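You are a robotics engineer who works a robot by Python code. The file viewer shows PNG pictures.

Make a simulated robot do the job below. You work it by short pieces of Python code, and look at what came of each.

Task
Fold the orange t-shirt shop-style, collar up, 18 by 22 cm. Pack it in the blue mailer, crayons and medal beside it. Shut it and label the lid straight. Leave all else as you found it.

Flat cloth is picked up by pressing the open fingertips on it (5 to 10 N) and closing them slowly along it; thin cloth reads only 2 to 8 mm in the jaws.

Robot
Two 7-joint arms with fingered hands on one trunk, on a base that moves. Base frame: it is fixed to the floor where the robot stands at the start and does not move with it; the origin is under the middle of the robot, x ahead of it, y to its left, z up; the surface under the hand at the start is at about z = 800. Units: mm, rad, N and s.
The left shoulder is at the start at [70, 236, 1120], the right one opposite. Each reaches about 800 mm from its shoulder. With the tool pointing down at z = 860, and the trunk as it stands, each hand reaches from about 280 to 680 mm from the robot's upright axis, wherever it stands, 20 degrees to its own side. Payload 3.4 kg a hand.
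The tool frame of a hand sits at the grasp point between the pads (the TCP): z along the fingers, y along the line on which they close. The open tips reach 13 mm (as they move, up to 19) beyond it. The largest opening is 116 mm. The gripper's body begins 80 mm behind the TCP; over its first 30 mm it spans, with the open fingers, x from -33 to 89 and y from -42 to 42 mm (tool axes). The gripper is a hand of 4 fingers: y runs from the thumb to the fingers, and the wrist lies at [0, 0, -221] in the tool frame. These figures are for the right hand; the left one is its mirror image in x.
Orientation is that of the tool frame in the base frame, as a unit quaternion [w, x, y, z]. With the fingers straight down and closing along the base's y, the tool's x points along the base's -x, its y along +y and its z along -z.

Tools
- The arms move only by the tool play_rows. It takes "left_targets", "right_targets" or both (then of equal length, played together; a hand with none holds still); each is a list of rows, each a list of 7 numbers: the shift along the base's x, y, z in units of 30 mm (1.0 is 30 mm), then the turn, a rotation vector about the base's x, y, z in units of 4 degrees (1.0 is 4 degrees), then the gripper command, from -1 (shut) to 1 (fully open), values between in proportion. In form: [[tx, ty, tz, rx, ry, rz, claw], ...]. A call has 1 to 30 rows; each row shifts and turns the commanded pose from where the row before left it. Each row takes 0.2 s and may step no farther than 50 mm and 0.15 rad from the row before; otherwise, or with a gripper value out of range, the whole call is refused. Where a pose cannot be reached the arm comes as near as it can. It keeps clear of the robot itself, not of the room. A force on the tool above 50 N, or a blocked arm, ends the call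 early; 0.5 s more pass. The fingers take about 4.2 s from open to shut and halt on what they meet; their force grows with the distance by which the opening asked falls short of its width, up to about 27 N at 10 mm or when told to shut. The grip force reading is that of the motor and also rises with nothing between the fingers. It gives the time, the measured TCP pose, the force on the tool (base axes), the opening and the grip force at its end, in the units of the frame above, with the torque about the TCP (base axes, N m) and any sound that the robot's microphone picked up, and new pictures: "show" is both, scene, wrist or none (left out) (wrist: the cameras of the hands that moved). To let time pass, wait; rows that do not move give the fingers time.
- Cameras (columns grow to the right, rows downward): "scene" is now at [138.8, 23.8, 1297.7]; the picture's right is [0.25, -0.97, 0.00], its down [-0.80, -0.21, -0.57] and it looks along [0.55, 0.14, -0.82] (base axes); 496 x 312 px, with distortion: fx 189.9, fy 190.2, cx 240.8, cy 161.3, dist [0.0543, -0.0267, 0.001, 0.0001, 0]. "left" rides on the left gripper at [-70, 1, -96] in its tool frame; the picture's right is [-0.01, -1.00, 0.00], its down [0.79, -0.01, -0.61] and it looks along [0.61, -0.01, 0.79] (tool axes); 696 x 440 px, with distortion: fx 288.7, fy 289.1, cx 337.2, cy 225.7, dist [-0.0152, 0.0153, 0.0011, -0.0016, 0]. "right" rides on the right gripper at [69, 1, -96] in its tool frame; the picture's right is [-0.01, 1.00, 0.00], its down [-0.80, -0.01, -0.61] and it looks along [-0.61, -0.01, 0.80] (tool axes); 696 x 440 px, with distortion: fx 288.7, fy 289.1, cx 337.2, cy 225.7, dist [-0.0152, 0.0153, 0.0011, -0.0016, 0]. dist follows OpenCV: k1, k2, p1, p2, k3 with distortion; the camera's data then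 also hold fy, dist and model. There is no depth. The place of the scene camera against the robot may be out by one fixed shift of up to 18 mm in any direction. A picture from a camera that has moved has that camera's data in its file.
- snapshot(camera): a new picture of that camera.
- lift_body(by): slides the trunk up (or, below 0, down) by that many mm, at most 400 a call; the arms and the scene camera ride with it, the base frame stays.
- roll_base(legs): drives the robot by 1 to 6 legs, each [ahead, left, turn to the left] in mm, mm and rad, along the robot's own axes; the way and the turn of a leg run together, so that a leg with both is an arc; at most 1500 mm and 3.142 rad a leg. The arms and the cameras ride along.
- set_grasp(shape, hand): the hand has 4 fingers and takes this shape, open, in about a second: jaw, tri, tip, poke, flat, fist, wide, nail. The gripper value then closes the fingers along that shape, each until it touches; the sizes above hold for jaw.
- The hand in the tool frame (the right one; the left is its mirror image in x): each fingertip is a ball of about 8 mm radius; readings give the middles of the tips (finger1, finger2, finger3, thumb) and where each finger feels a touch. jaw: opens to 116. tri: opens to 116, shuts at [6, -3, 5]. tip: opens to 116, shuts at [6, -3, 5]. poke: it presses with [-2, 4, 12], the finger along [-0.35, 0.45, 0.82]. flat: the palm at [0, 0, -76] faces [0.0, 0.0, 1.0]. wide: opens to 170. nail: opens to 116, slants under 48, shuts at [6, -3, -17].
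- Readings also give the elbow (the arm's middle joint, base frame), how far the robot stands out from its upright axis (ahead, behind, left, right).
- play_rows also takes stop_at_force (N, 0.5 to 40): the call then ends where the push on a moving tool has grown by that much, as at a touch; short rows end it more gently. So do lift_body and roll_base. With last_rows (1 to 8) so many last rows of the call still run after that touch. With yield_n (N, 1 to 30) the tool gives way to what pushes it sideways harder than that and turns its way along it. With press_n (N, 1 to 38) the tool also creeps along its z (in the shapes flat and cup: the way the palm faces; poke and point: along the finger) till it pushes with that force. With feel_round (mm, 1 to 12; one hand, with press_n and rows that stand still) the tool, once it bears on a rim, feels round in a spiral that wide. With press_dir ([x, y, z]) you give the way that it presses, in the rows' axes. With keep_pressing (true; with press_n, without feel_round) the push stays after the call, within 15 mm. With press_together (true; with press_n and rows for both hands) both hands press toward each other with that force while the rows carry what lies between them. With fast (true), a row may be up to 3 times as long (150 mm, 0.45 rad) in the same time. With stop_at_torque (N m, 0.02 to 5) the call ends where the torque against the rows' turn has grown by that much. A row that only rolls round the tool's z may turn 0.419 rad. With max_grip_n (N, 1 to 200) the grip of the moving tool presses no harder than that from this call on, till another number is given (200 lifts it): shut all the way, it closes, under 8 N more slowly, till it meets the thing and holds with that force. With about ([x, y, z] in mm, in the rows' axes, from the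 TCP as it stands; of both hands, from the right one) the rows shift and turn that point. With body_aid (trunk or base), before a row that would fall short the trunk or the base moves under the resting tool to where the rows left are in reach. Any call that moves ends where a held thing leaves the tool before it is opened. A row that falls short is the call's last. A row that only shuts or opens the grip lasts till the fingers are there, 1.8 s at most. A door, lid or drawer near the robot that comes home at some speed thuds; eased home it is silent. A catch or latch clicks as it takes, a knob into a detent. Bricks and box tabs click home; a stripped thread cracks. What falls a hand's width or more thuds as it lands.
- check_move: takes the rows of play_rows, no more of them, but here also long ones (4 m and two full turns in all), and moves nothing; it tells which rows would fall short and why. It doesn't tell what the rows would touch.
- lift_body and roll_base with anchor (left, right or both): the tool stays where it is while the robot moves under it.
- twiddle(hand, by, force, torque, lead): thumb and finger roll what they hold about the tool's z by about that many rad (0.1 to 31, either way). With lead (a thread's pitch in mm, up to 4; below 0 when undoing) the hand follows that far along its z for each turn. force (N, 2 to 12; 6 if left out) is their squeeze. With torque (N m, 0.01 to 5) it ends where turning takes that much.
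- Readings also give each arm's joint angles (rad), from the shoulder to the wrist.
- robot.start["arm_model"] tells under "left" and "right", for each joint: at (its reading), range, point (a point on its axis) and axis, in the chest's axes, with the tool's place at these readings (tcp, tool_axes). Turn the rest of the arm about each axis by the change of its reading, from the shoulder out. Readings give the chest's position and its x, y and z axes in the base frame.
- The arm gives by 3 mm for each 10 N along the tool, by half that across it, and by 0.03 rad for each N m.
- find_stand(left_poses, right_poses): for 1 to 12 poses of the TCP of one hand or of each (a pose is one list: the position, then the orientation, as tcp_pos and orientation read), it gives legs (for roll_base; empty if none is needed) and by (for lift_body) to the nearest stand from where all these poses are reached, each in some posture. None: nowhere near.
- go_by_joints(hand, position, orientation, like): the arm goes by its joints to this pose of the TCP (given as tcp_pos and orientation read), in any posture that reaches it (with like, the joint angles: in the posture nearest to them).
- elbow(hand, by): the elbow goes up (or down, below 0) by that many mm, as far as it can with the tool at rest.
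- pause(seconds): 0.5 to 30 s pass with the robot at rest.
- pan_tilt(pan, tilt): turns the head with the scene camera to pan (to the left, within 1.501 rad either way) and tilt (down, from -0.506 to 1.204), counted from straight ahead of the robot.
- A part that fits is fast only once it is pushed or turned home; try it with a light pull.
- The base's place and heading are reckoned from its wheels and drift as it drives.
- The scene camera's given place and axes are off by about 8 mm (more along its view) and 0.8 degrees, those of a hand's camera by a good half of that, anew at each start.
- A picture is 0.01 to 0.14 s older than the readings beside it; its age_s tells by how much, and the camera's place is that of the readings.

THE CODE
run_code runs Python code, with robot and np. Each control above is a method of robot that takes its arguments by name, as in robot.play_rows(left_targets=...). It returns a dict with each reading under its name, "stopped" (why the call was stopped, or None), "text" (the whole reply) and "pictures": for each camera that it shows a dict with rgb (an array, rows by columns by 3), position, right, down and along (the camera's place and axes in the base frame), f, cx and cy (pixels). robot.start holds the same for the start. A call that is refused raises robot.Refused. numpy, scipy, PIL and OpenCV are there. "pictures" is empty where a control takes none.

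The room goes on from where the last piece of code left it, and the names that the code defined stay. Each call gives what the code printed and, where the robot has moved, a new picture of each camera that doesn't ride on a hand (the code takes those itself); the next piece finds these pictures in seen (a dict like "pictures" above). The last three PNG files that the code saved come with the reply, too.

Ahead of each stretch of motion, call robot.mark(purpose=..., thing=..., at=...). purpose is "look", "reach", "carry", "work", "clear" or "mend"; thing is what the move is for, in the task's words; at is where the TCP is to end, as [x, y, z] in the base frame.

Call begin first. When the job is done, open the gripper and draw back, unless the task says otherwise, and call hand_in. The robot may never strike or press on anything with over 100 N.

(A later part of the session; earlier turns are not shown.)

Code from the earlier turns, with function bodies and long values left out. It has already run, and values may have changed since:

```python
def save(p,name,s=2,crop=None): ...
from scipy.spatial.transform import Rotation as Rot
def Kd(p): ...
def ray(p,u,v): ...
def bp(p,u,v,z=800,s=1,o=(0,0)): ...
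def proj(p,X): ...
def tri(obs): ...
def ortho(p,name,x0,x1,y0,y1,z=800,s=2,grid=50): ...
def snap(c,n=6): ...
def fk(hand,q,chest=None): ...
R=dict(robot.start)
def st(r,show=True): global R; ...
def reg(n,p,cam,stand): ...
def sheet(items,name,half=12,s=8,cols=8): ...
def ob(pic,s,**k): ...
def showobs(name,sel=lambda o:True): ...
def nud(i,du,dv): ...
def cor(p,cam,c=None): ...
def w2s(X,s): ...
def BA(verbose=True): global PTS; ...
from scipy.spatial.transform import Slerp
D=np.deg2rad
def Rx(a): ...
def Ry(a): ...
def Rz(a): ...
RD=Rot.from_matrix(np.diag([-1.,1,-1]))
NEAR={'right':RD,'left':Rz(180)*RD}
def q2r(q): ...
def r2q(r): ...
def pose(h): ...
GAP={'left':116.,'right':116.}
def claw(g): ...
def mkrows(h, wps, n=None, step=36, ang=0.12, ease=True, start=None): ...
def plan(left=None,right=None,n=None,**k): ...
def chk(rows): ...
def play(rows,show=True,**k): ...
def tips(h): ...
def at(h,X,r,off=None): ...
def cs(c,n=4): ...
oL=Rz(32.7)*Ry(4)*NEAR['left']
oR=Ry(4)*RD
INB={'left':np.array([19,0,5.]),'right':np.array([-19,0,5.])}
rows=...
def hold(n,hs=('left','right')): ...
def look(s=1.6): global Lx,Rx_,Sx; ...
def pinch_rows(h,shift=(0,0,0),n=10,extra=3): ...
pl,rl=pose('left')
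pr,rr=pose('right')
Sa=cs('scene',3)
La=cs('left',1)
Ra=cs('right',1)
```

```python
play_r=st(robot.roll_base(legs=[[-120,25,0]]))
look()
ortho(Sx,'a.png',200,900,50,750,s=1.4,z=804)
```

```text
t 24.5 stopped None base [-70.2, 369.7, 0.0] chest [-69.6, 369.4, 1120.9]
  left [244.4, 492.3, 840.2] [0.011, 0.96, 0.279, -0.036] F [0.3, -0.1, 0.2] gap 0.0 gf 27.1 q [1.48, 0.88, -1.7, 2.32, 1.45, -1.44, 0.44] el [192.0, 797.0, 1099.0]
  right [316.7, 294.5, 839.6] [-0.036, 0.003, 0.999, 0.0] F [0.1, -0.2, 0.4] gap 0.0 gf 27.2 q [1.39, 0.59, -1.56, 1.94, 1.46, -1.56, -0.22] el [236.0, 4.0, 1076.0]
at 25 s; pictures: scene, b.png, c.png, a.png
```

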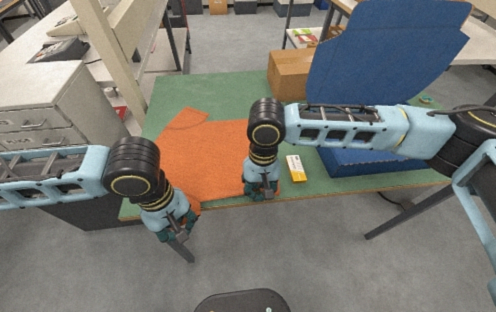

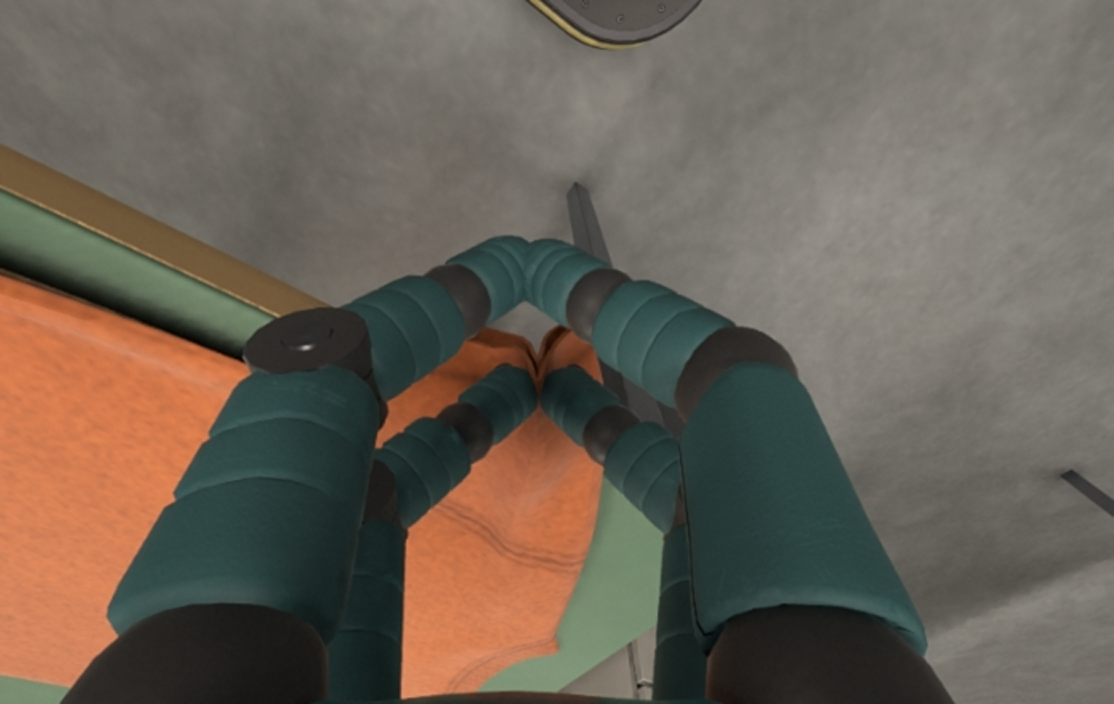

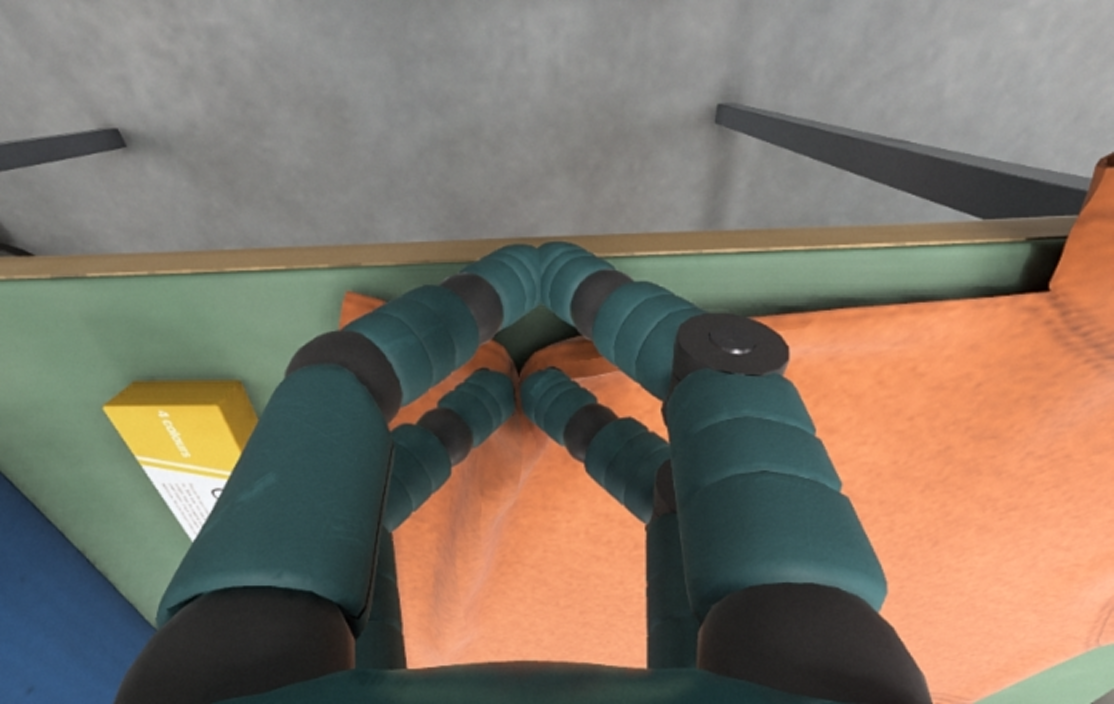

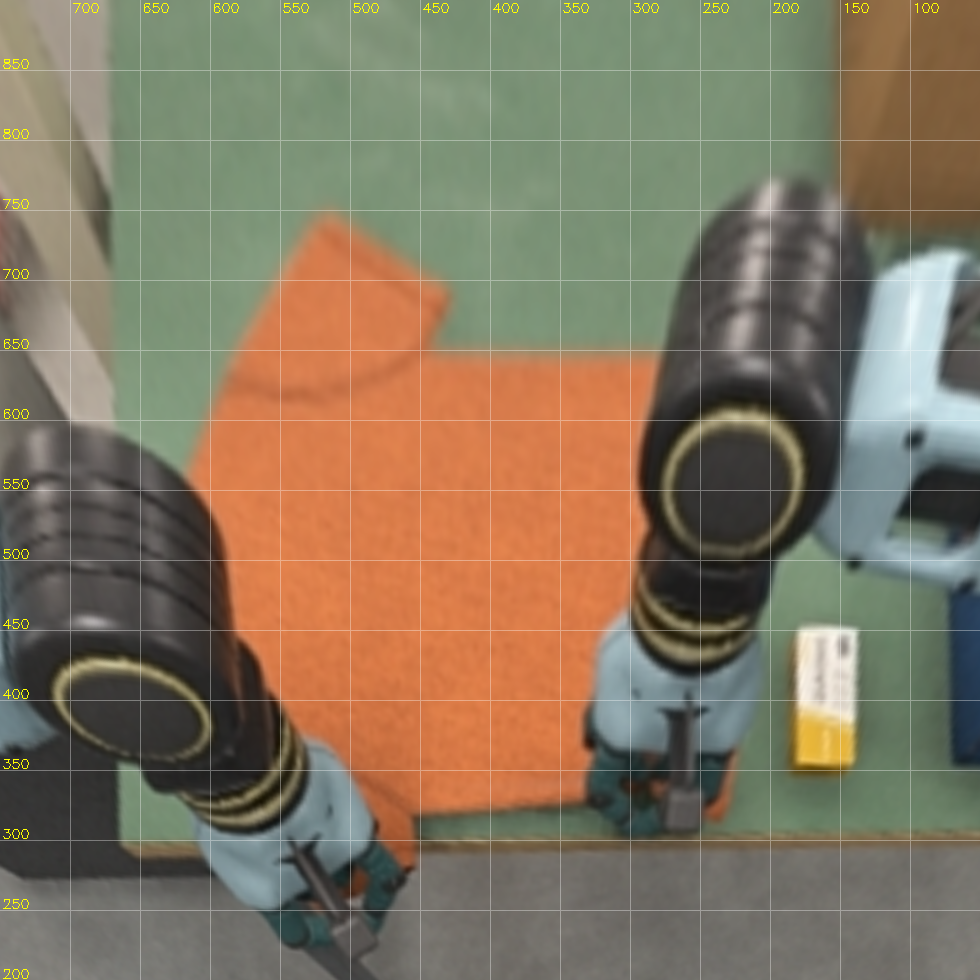

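```python
print('neckN',bp(Lx,556,650,804,1.6),'pitN',bp(Rx_,1050,291,808,1.6))
def pinpt(h,off):
    p,r=pose(h);return p+r.apply(off[h])
def arc(h,off,xc,y1,a1,rad1,o1,n=4,zc=803,sgn=1):
    X=pinpt(h,off);_,o0=pose(h)
    a0=np.degrees(np.arctan2(X[2]-zc,sgn*(xc-X[0])));r0=np.hypot(X[2]-zc,xc-X[0]);sl=Slerp([0,1],Rot.concatenate([o0,o1]));w=[]
    for s in np.linspace(0,1,n+1)[1:]:
        a=D(a0+(a1-a0)*s);rr=r0+(rad1-r0)*s;o=sl(s)
        w.append((at(h,[xc-sgn*rr*np.cos(a),X[1]+(y1-X[1])*s,zc+rr*np.sin(a)],o,off[h]),o))
    return w
rows=plan(left=arc('left',INB,392,497,95,124,Rz(8)*Ry(14)*NEAR['left']),right=arc('right',INB,392,288,95,60,Ry(16)*RD),step=18)
chk(rows)
robot.mark(purpose='work',thing='orange t-shirt',at=[520,492,830])
play(rows)
look()
```

```text
neckN [434.5 630.6 804. ] pitN [317.6 459.7 808. ]
check 12 rows: every row is in reach
left fingertips at the last pose, as now bent (base frame): [[366.0, 485.0, 935.0], [403.0, 491.0, 928.0], [401.0, 505.0, 928.0], [366.0, 494.0, 937.0]]
right fingertips at the last pose, as now bent (base frame): [[360.0, 293.0, 871.0], [397.0, 290.0, 865.0], [397.0, 274.0, 865.0], [360.0, 284.0, 873.0]]
t 31.1 stopped None base [-70.3, 369.7, 0.0] chest [-69.4, 369.4, 1120.8]
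  left [385.4, 494.6, 936.2] [0.01, 0.99, 0.07, -0.121] F [-0.1, 0.4, -0.1] gap 0.0 gf 26.7 q [1.6, 0.6, -1.52, 1.56, 1.82, -1.74, -0.44] el [239.0, 735.0, 1130.0]
  right [379.9, 287.9, 873.1] [-0.136, 0.001, 0.991, 0.002] F [0.2, -0.6, 0.4] gap 0.0 gf 26.3 q [1.43, 0.44, -1.48, 1.47, 1.68, -1.72, -0.52] el [254.0, 42.0, 1088.0]
  > left joints allow a turn about the tool's z of: [2.443, -3.491]
  > right joints allow a turn about the tool's z of: [3.491, -2.443]
at 31 s; pictures: scene, a.png, b.png, c.png
```

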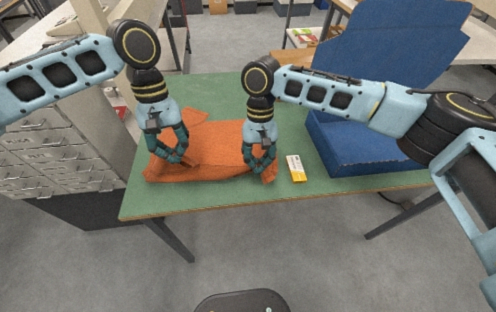

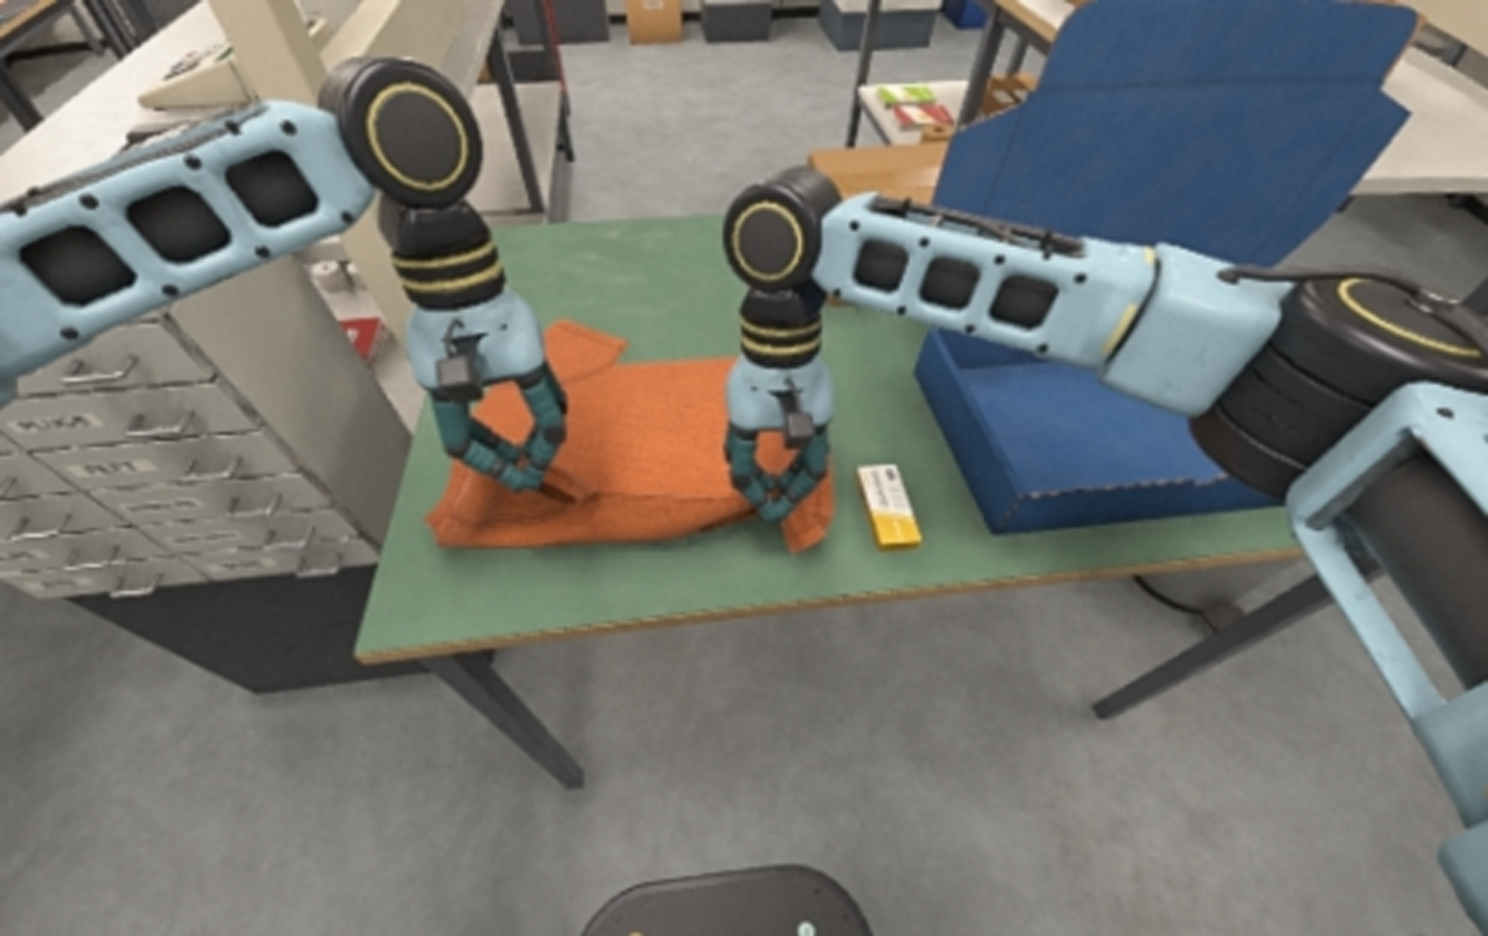

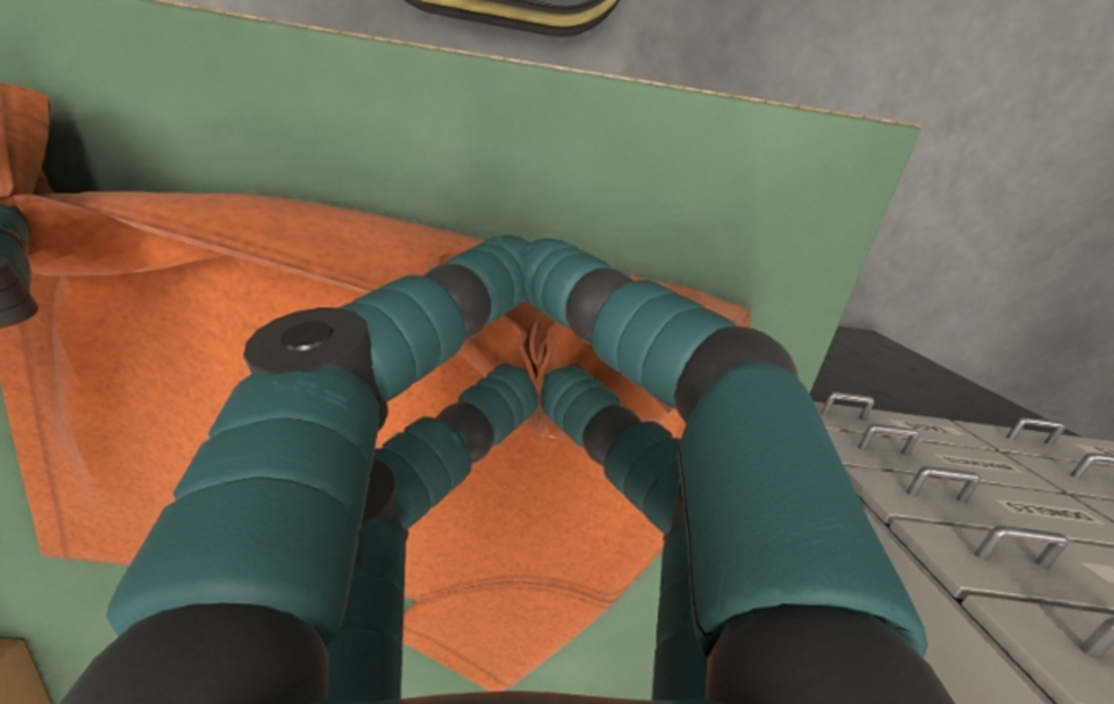

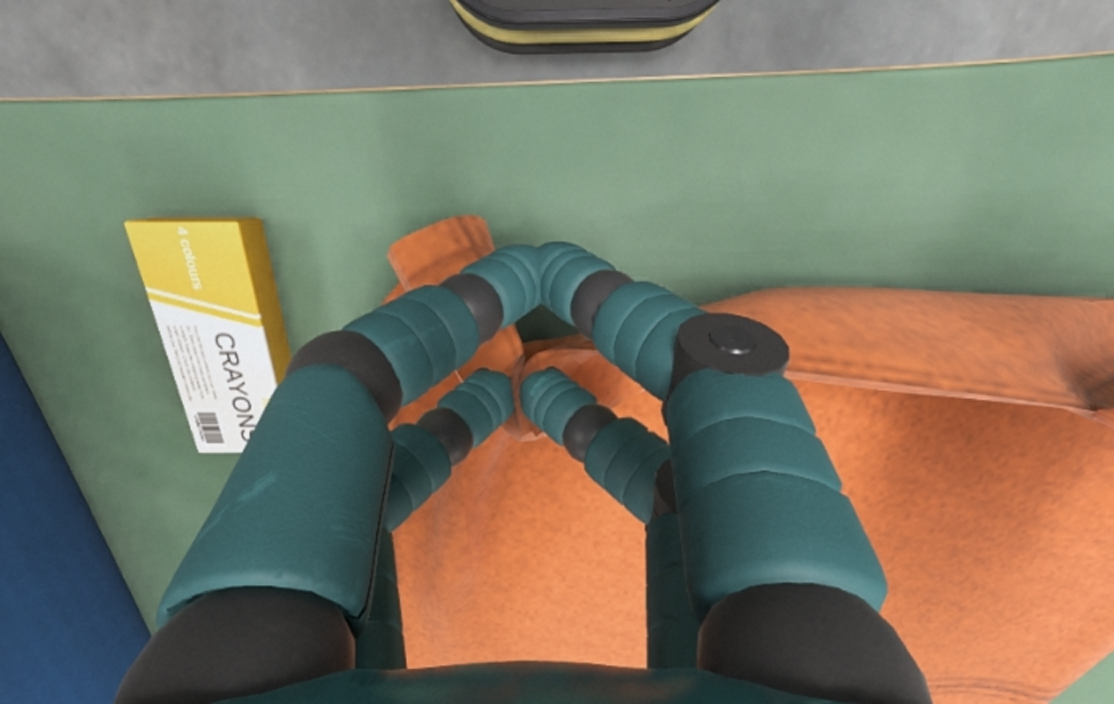

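```python
st(R)
Sx=cs('scene',8);Lx=cs('left',3);Rx_=cs('right',3)
save(Sx,'a.png',8,(130,95,310,200))
ortho(Lx,'b.png',280,800,150,700,s=1.8,z=804)
save(Rx_,'c.png',4,(200,110,480,320))
```

```text
t 31.1 stopped None base [-70.3, 369.7, 0.0] chest [-69.4, 369.4, 1120.8]
  left [385.4, 494.6, 936.2] [0.01, 0.99, 0.07, -0.121] F [-0.1, 0.4, -0.1] gap 0.0 gf 26.7 q [1.6, 0.6, -1.52, 1.56, 1.82, -1.74, -0.44] el [239.0, 735.0, 1130.0]
  right [379.9, 287.9, 873.1] [-0.136, 0.001, 0.991, 0.002] F [0.2, -0.6, 0.4] gap 0.0 gf 26.3 q [1.43, 0.44, -1.48, 1.47, 1.68, -1.72, -0.52] el [254.0, 42.0, 1088.0]
  > left joints allow a turn about the tool's z of: [2.443, -3.491]
  > right joints allow a turn about the tool's z of: [3.491, -2.443]
at 35 s; pictures: a.png, b.png, c.png
```

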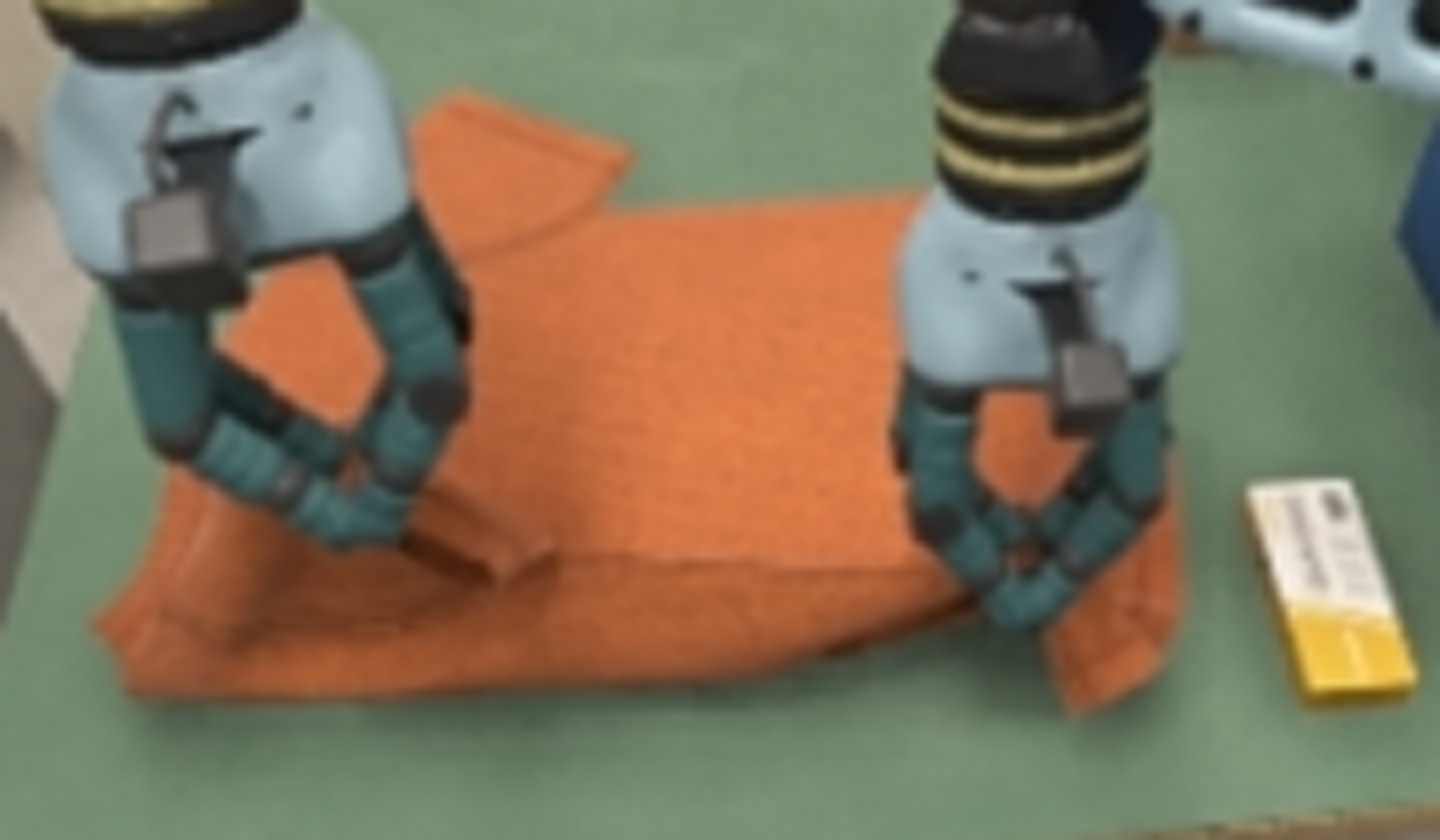

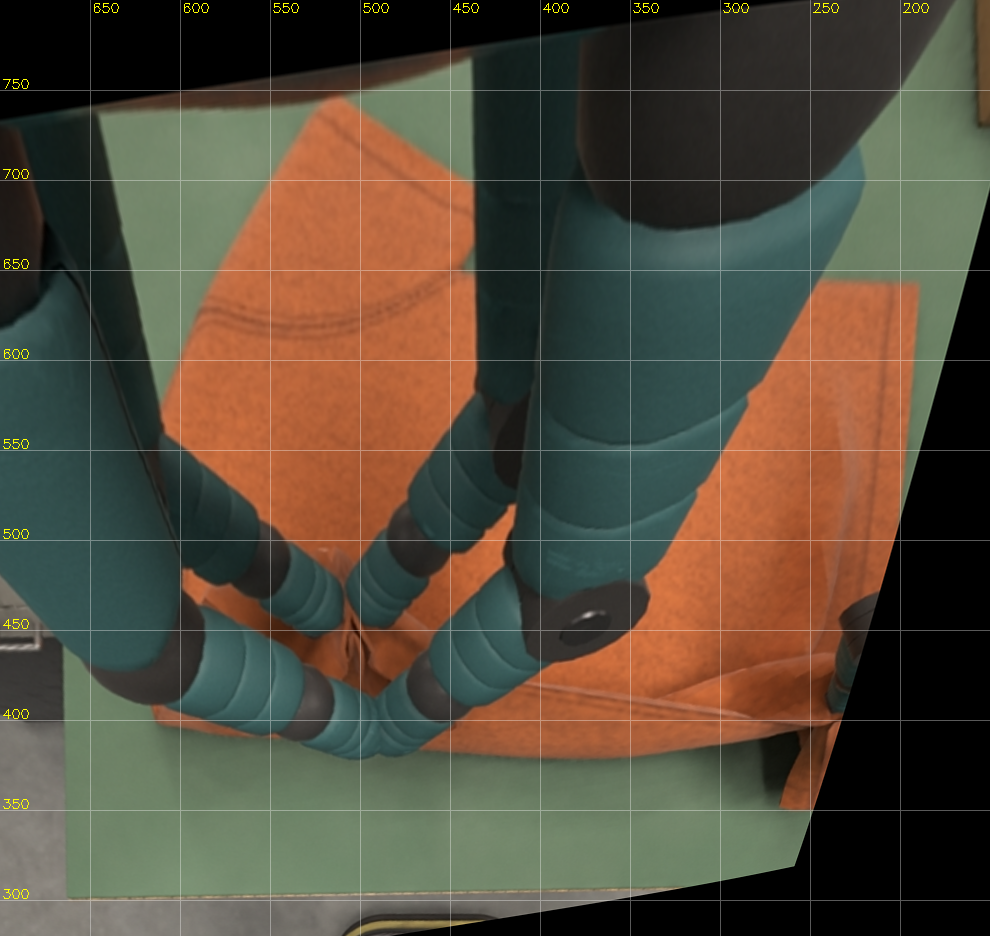

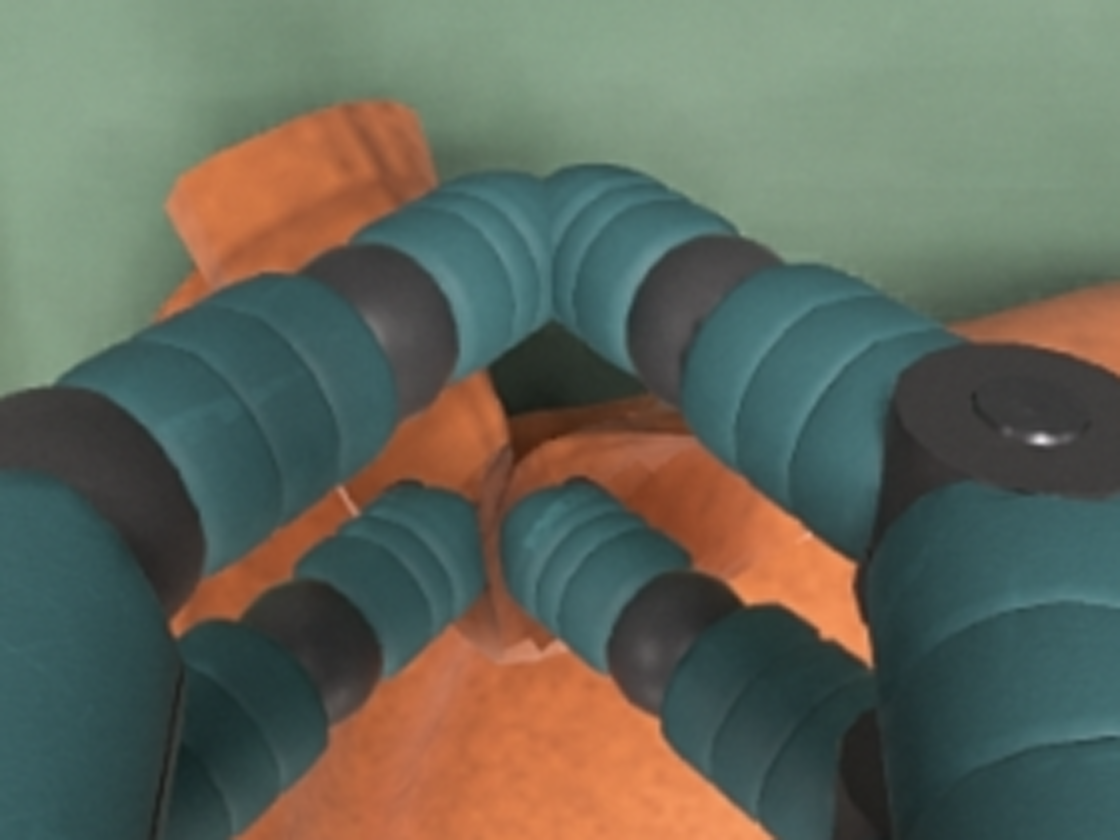

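```python
robot.mark(purpose='work',thing='orange t-shirt',at=[520,492,830])
st(robot.roll_base(legs=[[150,0,0]],anchor='both'))
print(pinpt('left',INB),pinpt('right',INB))
rows=plan(left=arc('left',INB,394,490,166,126,Rz(-15)*Ry(36)*NEAR['left']),right=arc('right',INB,388,274,152,64,Rz(10)*Ry(42)*RD),step=16)
chk(rows)
look()
```

```text
t 38.7 stopped None base [78.0, 368.7, 0.004] chest [80.3, 368.8, 1120.7]
  left [385.8, 494.3, 936.8] [0.01, 0.99, 0.072, -0.12] F [1.4, 0.2, 0.9] gap 0.0 gf 27.4 q [1.59, 0.86, -1.48, 2.23, 1.88, -1.65, -0.04] el [348.0, 793.0, 1128.0]
  right [380.6, 288.3, 872.9] [-0.138, -0.001, 0.99, 0.002] F [1.2, -0.3, 0.7] gap 0.0 gf 27.0 q [1.37, 0.66, -1.49, 2.13, 1.69, -1.64, -0.09] el [379.0, -11.0, 1077.0]
[402.875 496.778 927.402] [397.508 288.367 862.895]
check 11 rows: every row is in reach
left fingertips at the last pose, as now bent (base frame): [[485.0, 492.0, 855.0], [516.0, 484.0, 834.0], [519.0, 498.0, 834.0], [488.0, 500.0, 856.0]]
right fingertips at the last pose, as now bent (base frame): [[415.0, 274.0, 857.0], [446.0, 277.0, 834.0], [448.0, 261.0, 834.0], [417.0, 266.0, 858.0]]
at 39 s; pictures: scene, a.png, b.png, c.png
```

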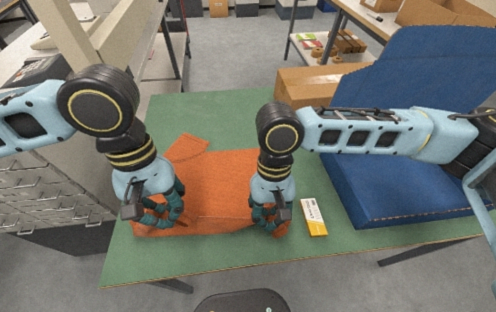

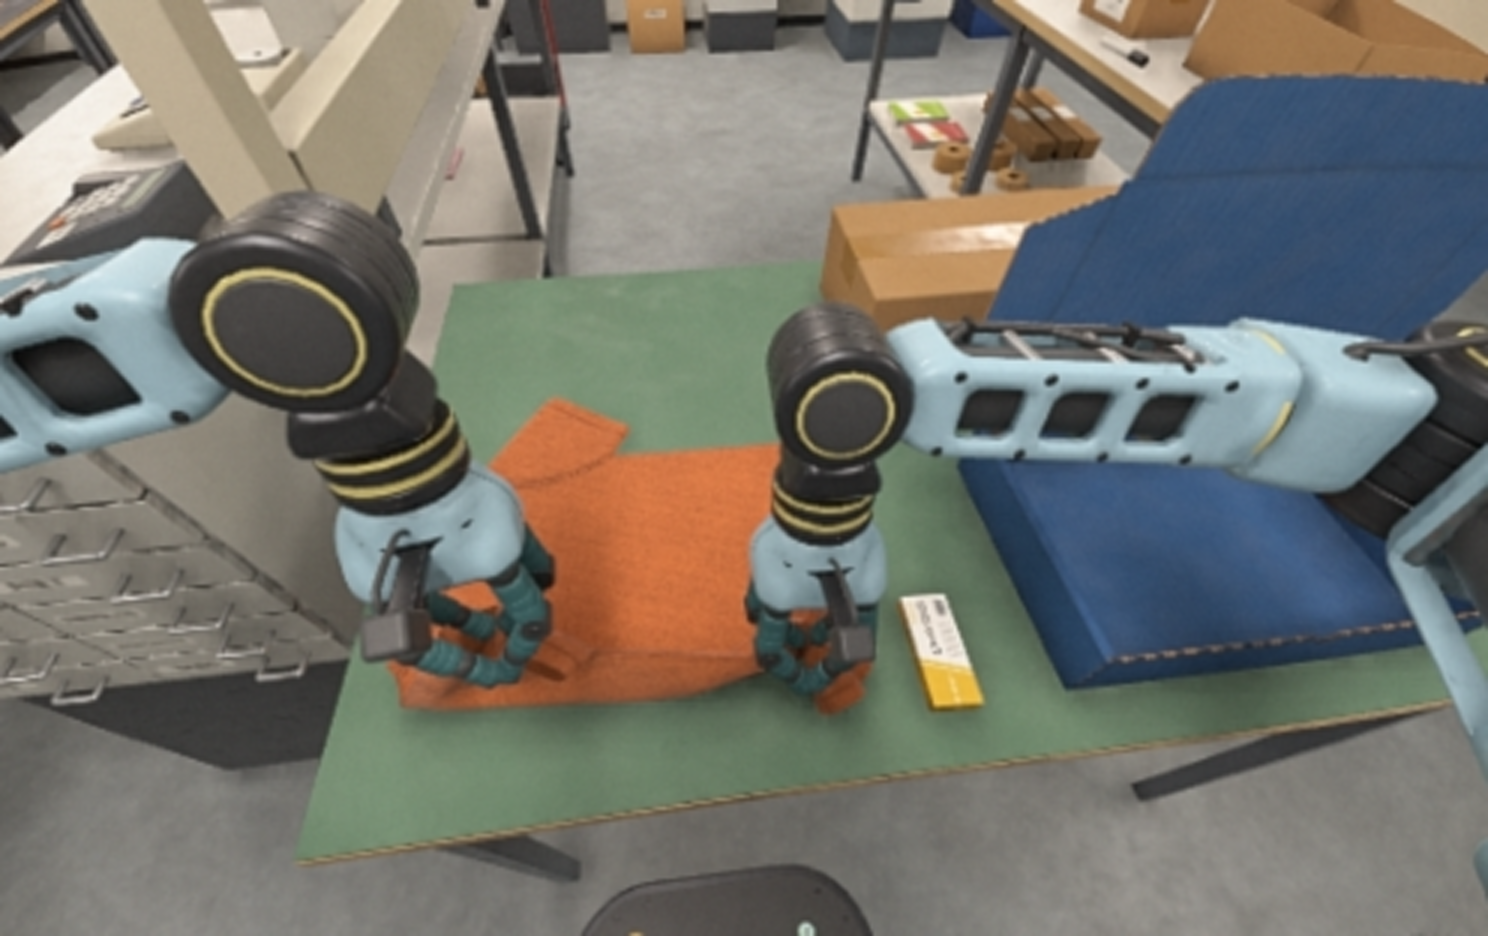

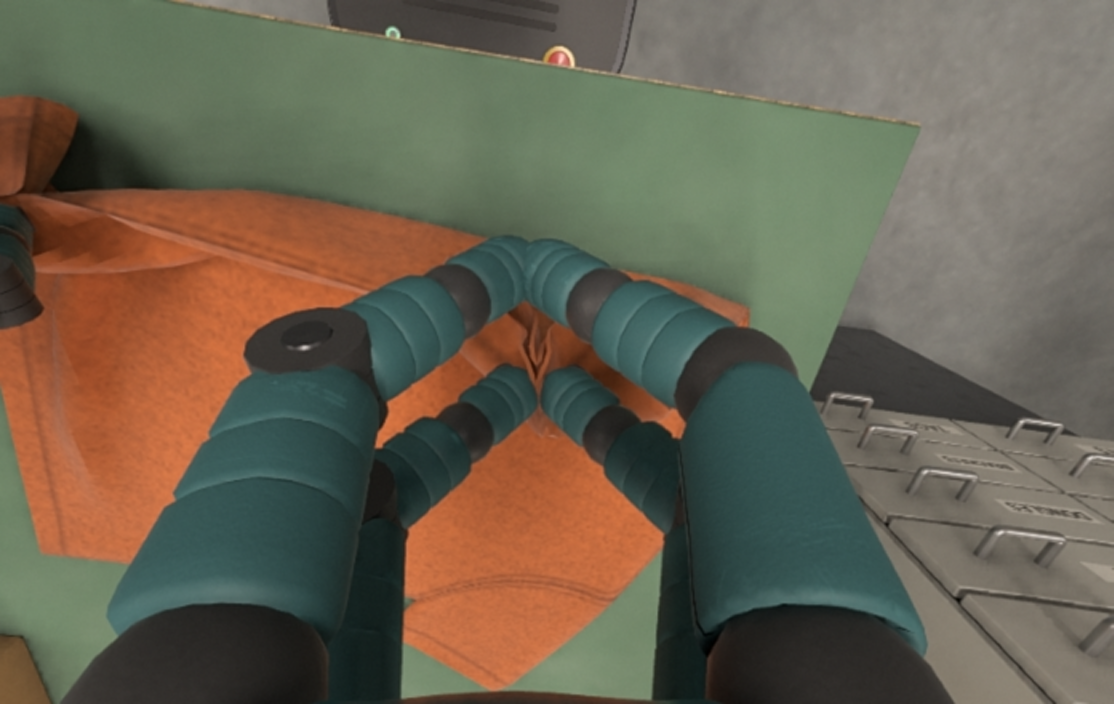

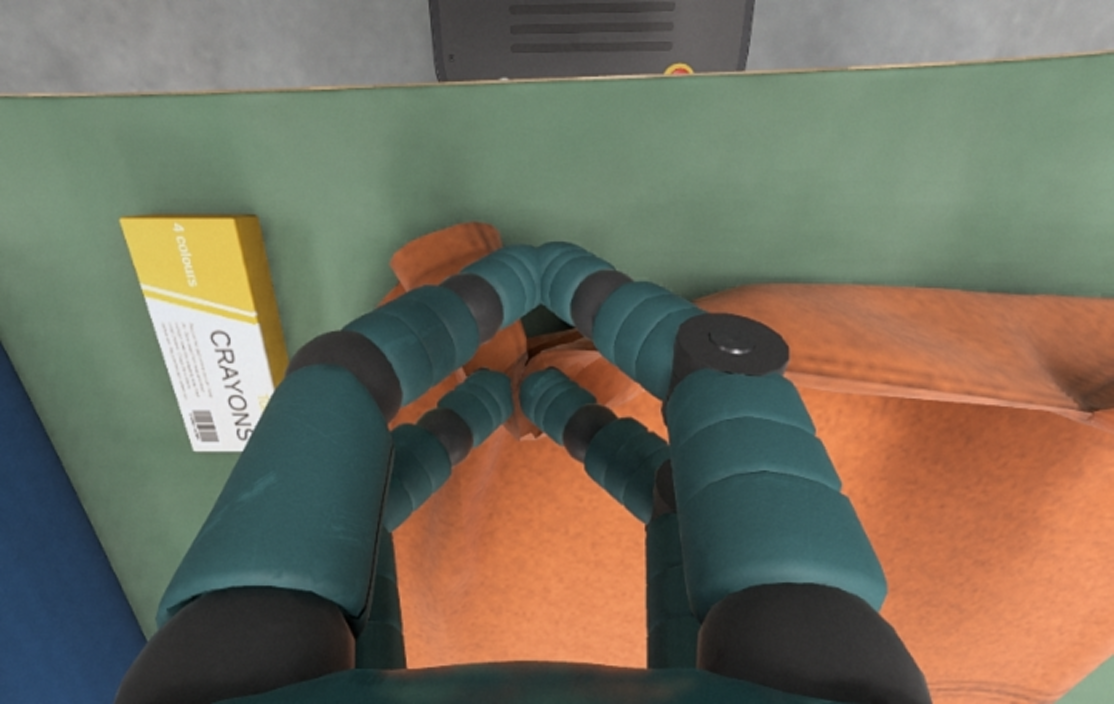

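```python
play(rows)
look()
ortho(Sx,'a.png',280,800,150,700,s=1.8,z=806)
```

```text
t 45.0 stopped None base [77.9, 368.7, 0.004] chest [81.7, 368.6, 1120.4]
  left [504.3, 493.1, 848.8] [-0.04, 0.943, -0.126, -0.306] F [-0.1, 2.6, 2.0] gap 0.0 gf 27.2 q [1.5, 0.33, -1.76, 1.2, 1.94, -1.86, -0.95] el [414.0, 668.0, 1096.0]
  right [433.9, 272.0, 849.2] [-0.358, -0.079, 0.93, -0.03] F [0.1, 0.0, 0.5] gap 0.0 gf 27.1 q [1.4, 0.41, -1.66, 1.45, 2.0, -1.86, -0.65] el [407.0, 51.0, 1073.0]
  > left joints allow a turn about the tool's z of: [2.094, -4.189]
  > right joints allow a turn about the tool's z of: [4.014, -2.269]
at 45 s; pictures: scene, b.png, c.png, a.png
```

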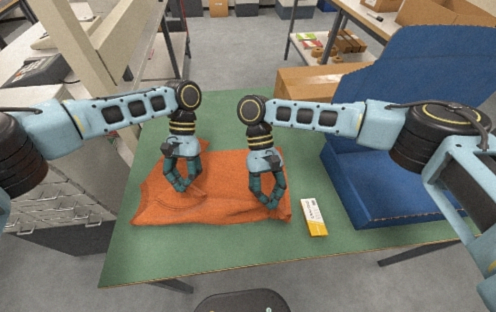

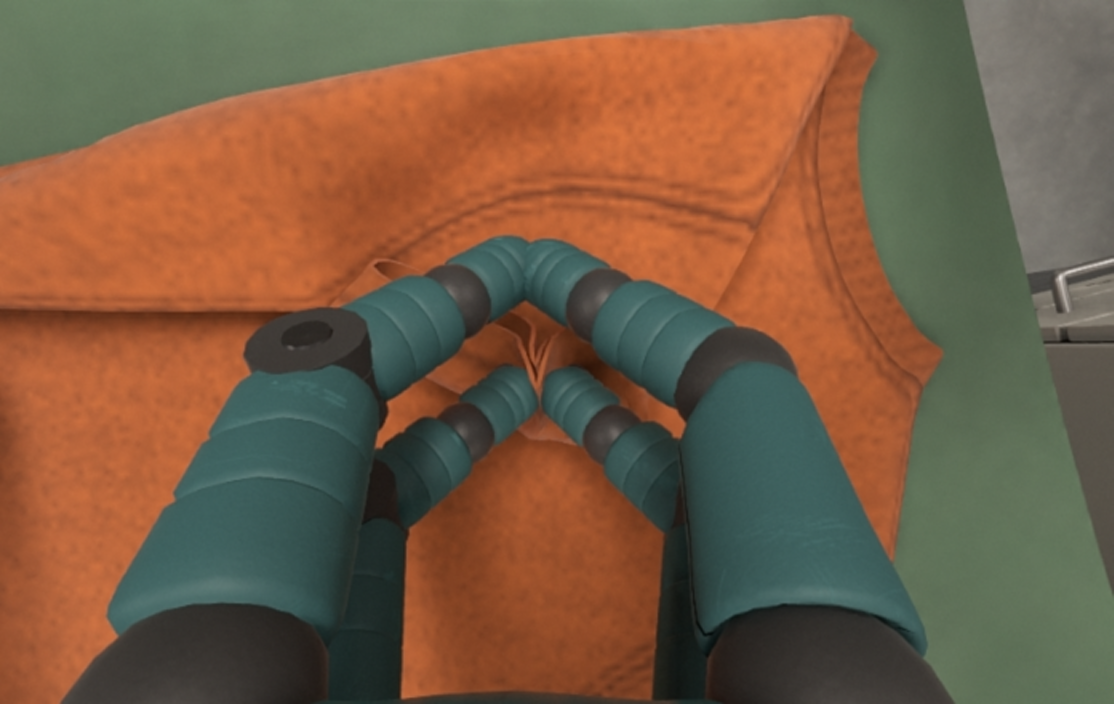

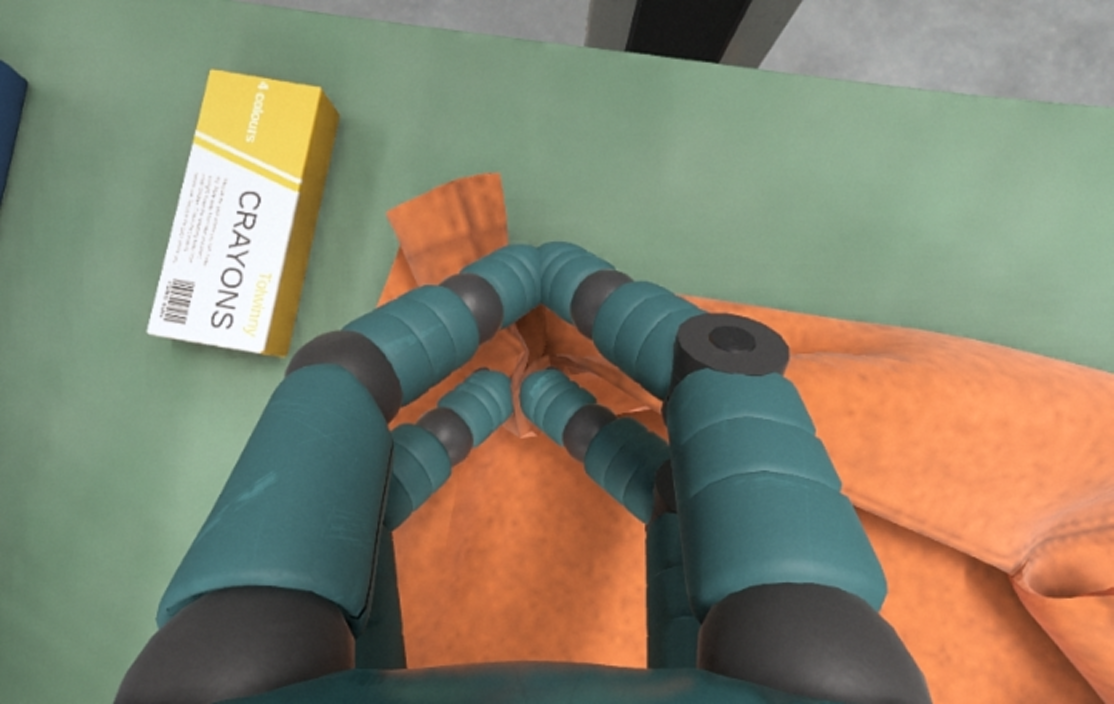

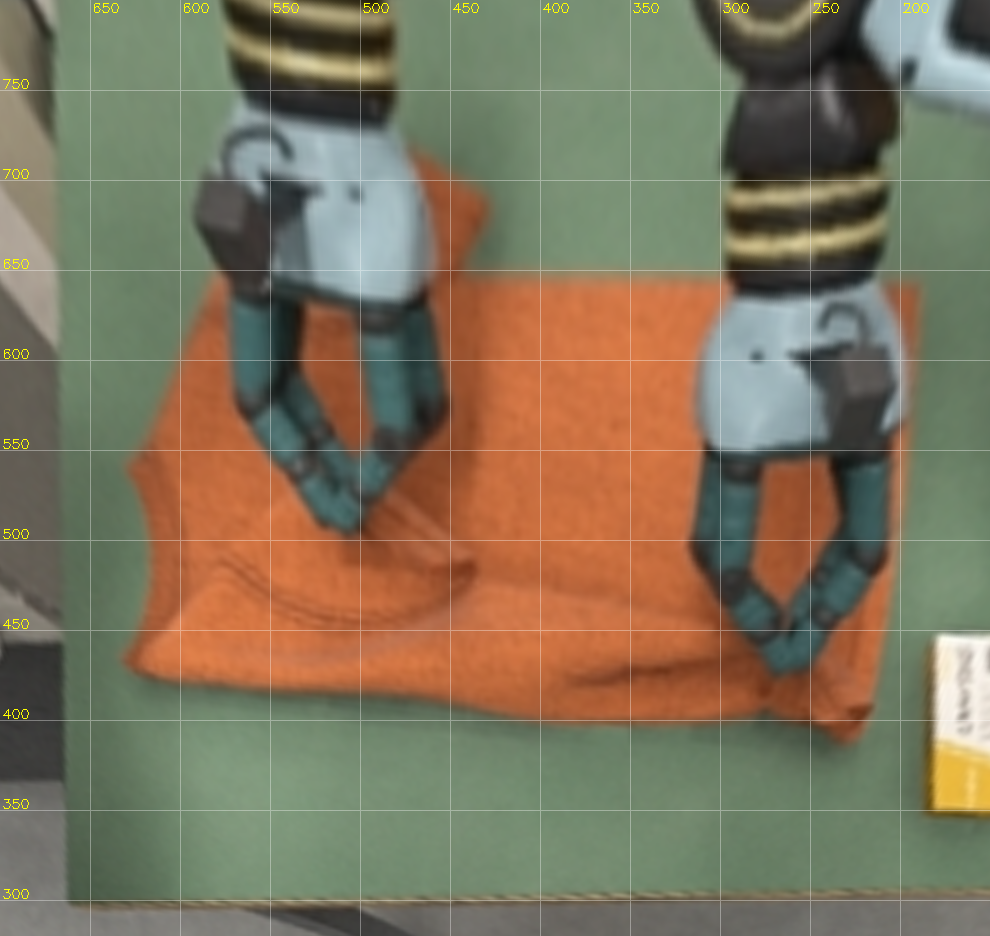

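```python
def t2(*o):
    return tri([(p,u,v,s) for p,u,v,s in o])
print('pit',t2((Rx_,1012,573,1.6),(Lx,335,303,1.6)))
print('fold top corner',bp(Lx,848,17,808,1.6),'neckN',bp(Lx,878,55,804,1.6),'neckF',bp(Lx,943,353,804,1.6))
for uv in [(700,27),(500,52),(300,82),(100,143),(0,168)]: print(bp(Lx,*uv,812,1.6))
for uv in [(700,297),(900,326),(1110,372),(500,173),(388,210)]: print('R',bp(Rx_,*uv,812,1.6))
save(Sx,'a.png',8,(120,135,310,240))
```

```text
pit (array([475.8, 433.9, 815.3]), [1.0, 1.0])
fold top corner [424.3 622.  808. ] neckN [437.2 632.4 804. ] neckF [542.5 631.  804. ]
[417.3 571.4 812. ]
[408.8 506.1 812. ]
[402.  440.6 812. ]
[405.3 373.1 812. ]
[405.9 341.  812. ]
R [402.3 325.7 812. ]
R [401.9 395.  812. ]
R [407.1 464.  812. ]
R [368.7 250.5 812. ]
R [387.9 213.7 812. ]
at 45 s; pictures: a.png
```

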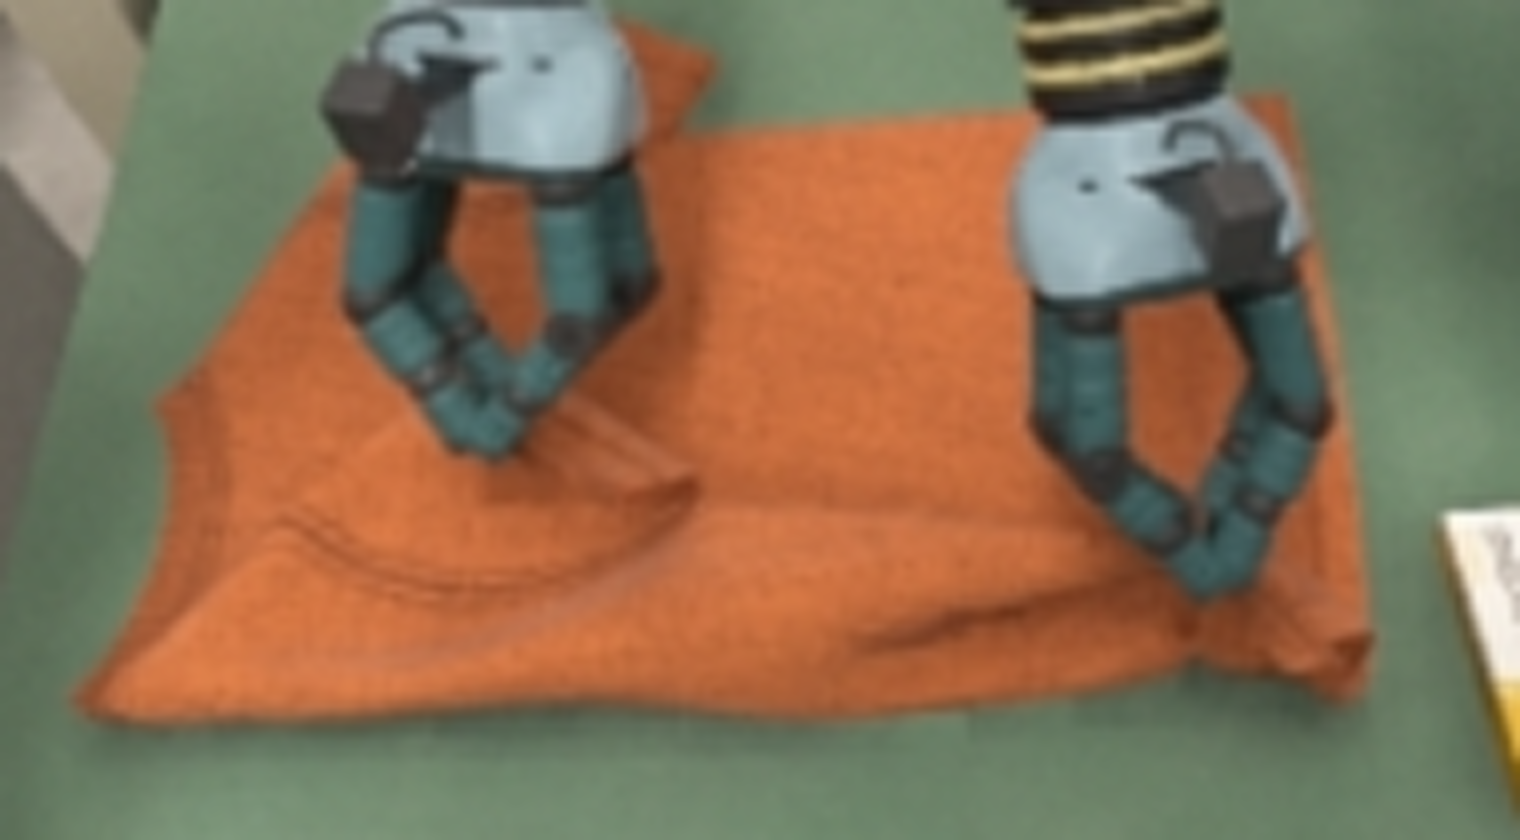

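```python
pr,rr=pose('right')
robot.mark(purpose='clear',thing='orange t-shirt',at=list(pr+[8,-12,-4]))
play(plan(right=[(pr+[2,-3,-5],None,10),(pr+[8,-12,-4],None,44)],n=7,ease=False))
look()
save(Sx,'a.png',8,(120,135,310,240))
```

```text
t 47.2 stopped None base [77.9, 368.7, 0.004] chest [81.8, 368.5, 1121.0]
  left [504.6, 493.0, 848.5] [-0.039, 0.943, -0.126, -0.306] F [-0.2, 2.3, 1.9] gap 0.0 gf 26.9 q [1.5, 0.33, -1.76, 1.2, 1.94, -1.86, -0.95] el [414.0, 668.0, 1097.0]
  right [442.6, 259.9, 845.0] [-0.357, -0.08, 0.93, -0.03] F [-0.3, -0.4, 0.7] gap 43.5 gf 0.1 q [1.42, 0.42, -1.7, 1.42, 2.01, -1.85, -0.7] el [406.0, 47.0, 1078.0]
  > right joints allow a turn about the tool's z of: [4.014, -2.269]
at 47 s; pictures: scene, b.png, c.png, a.png
```

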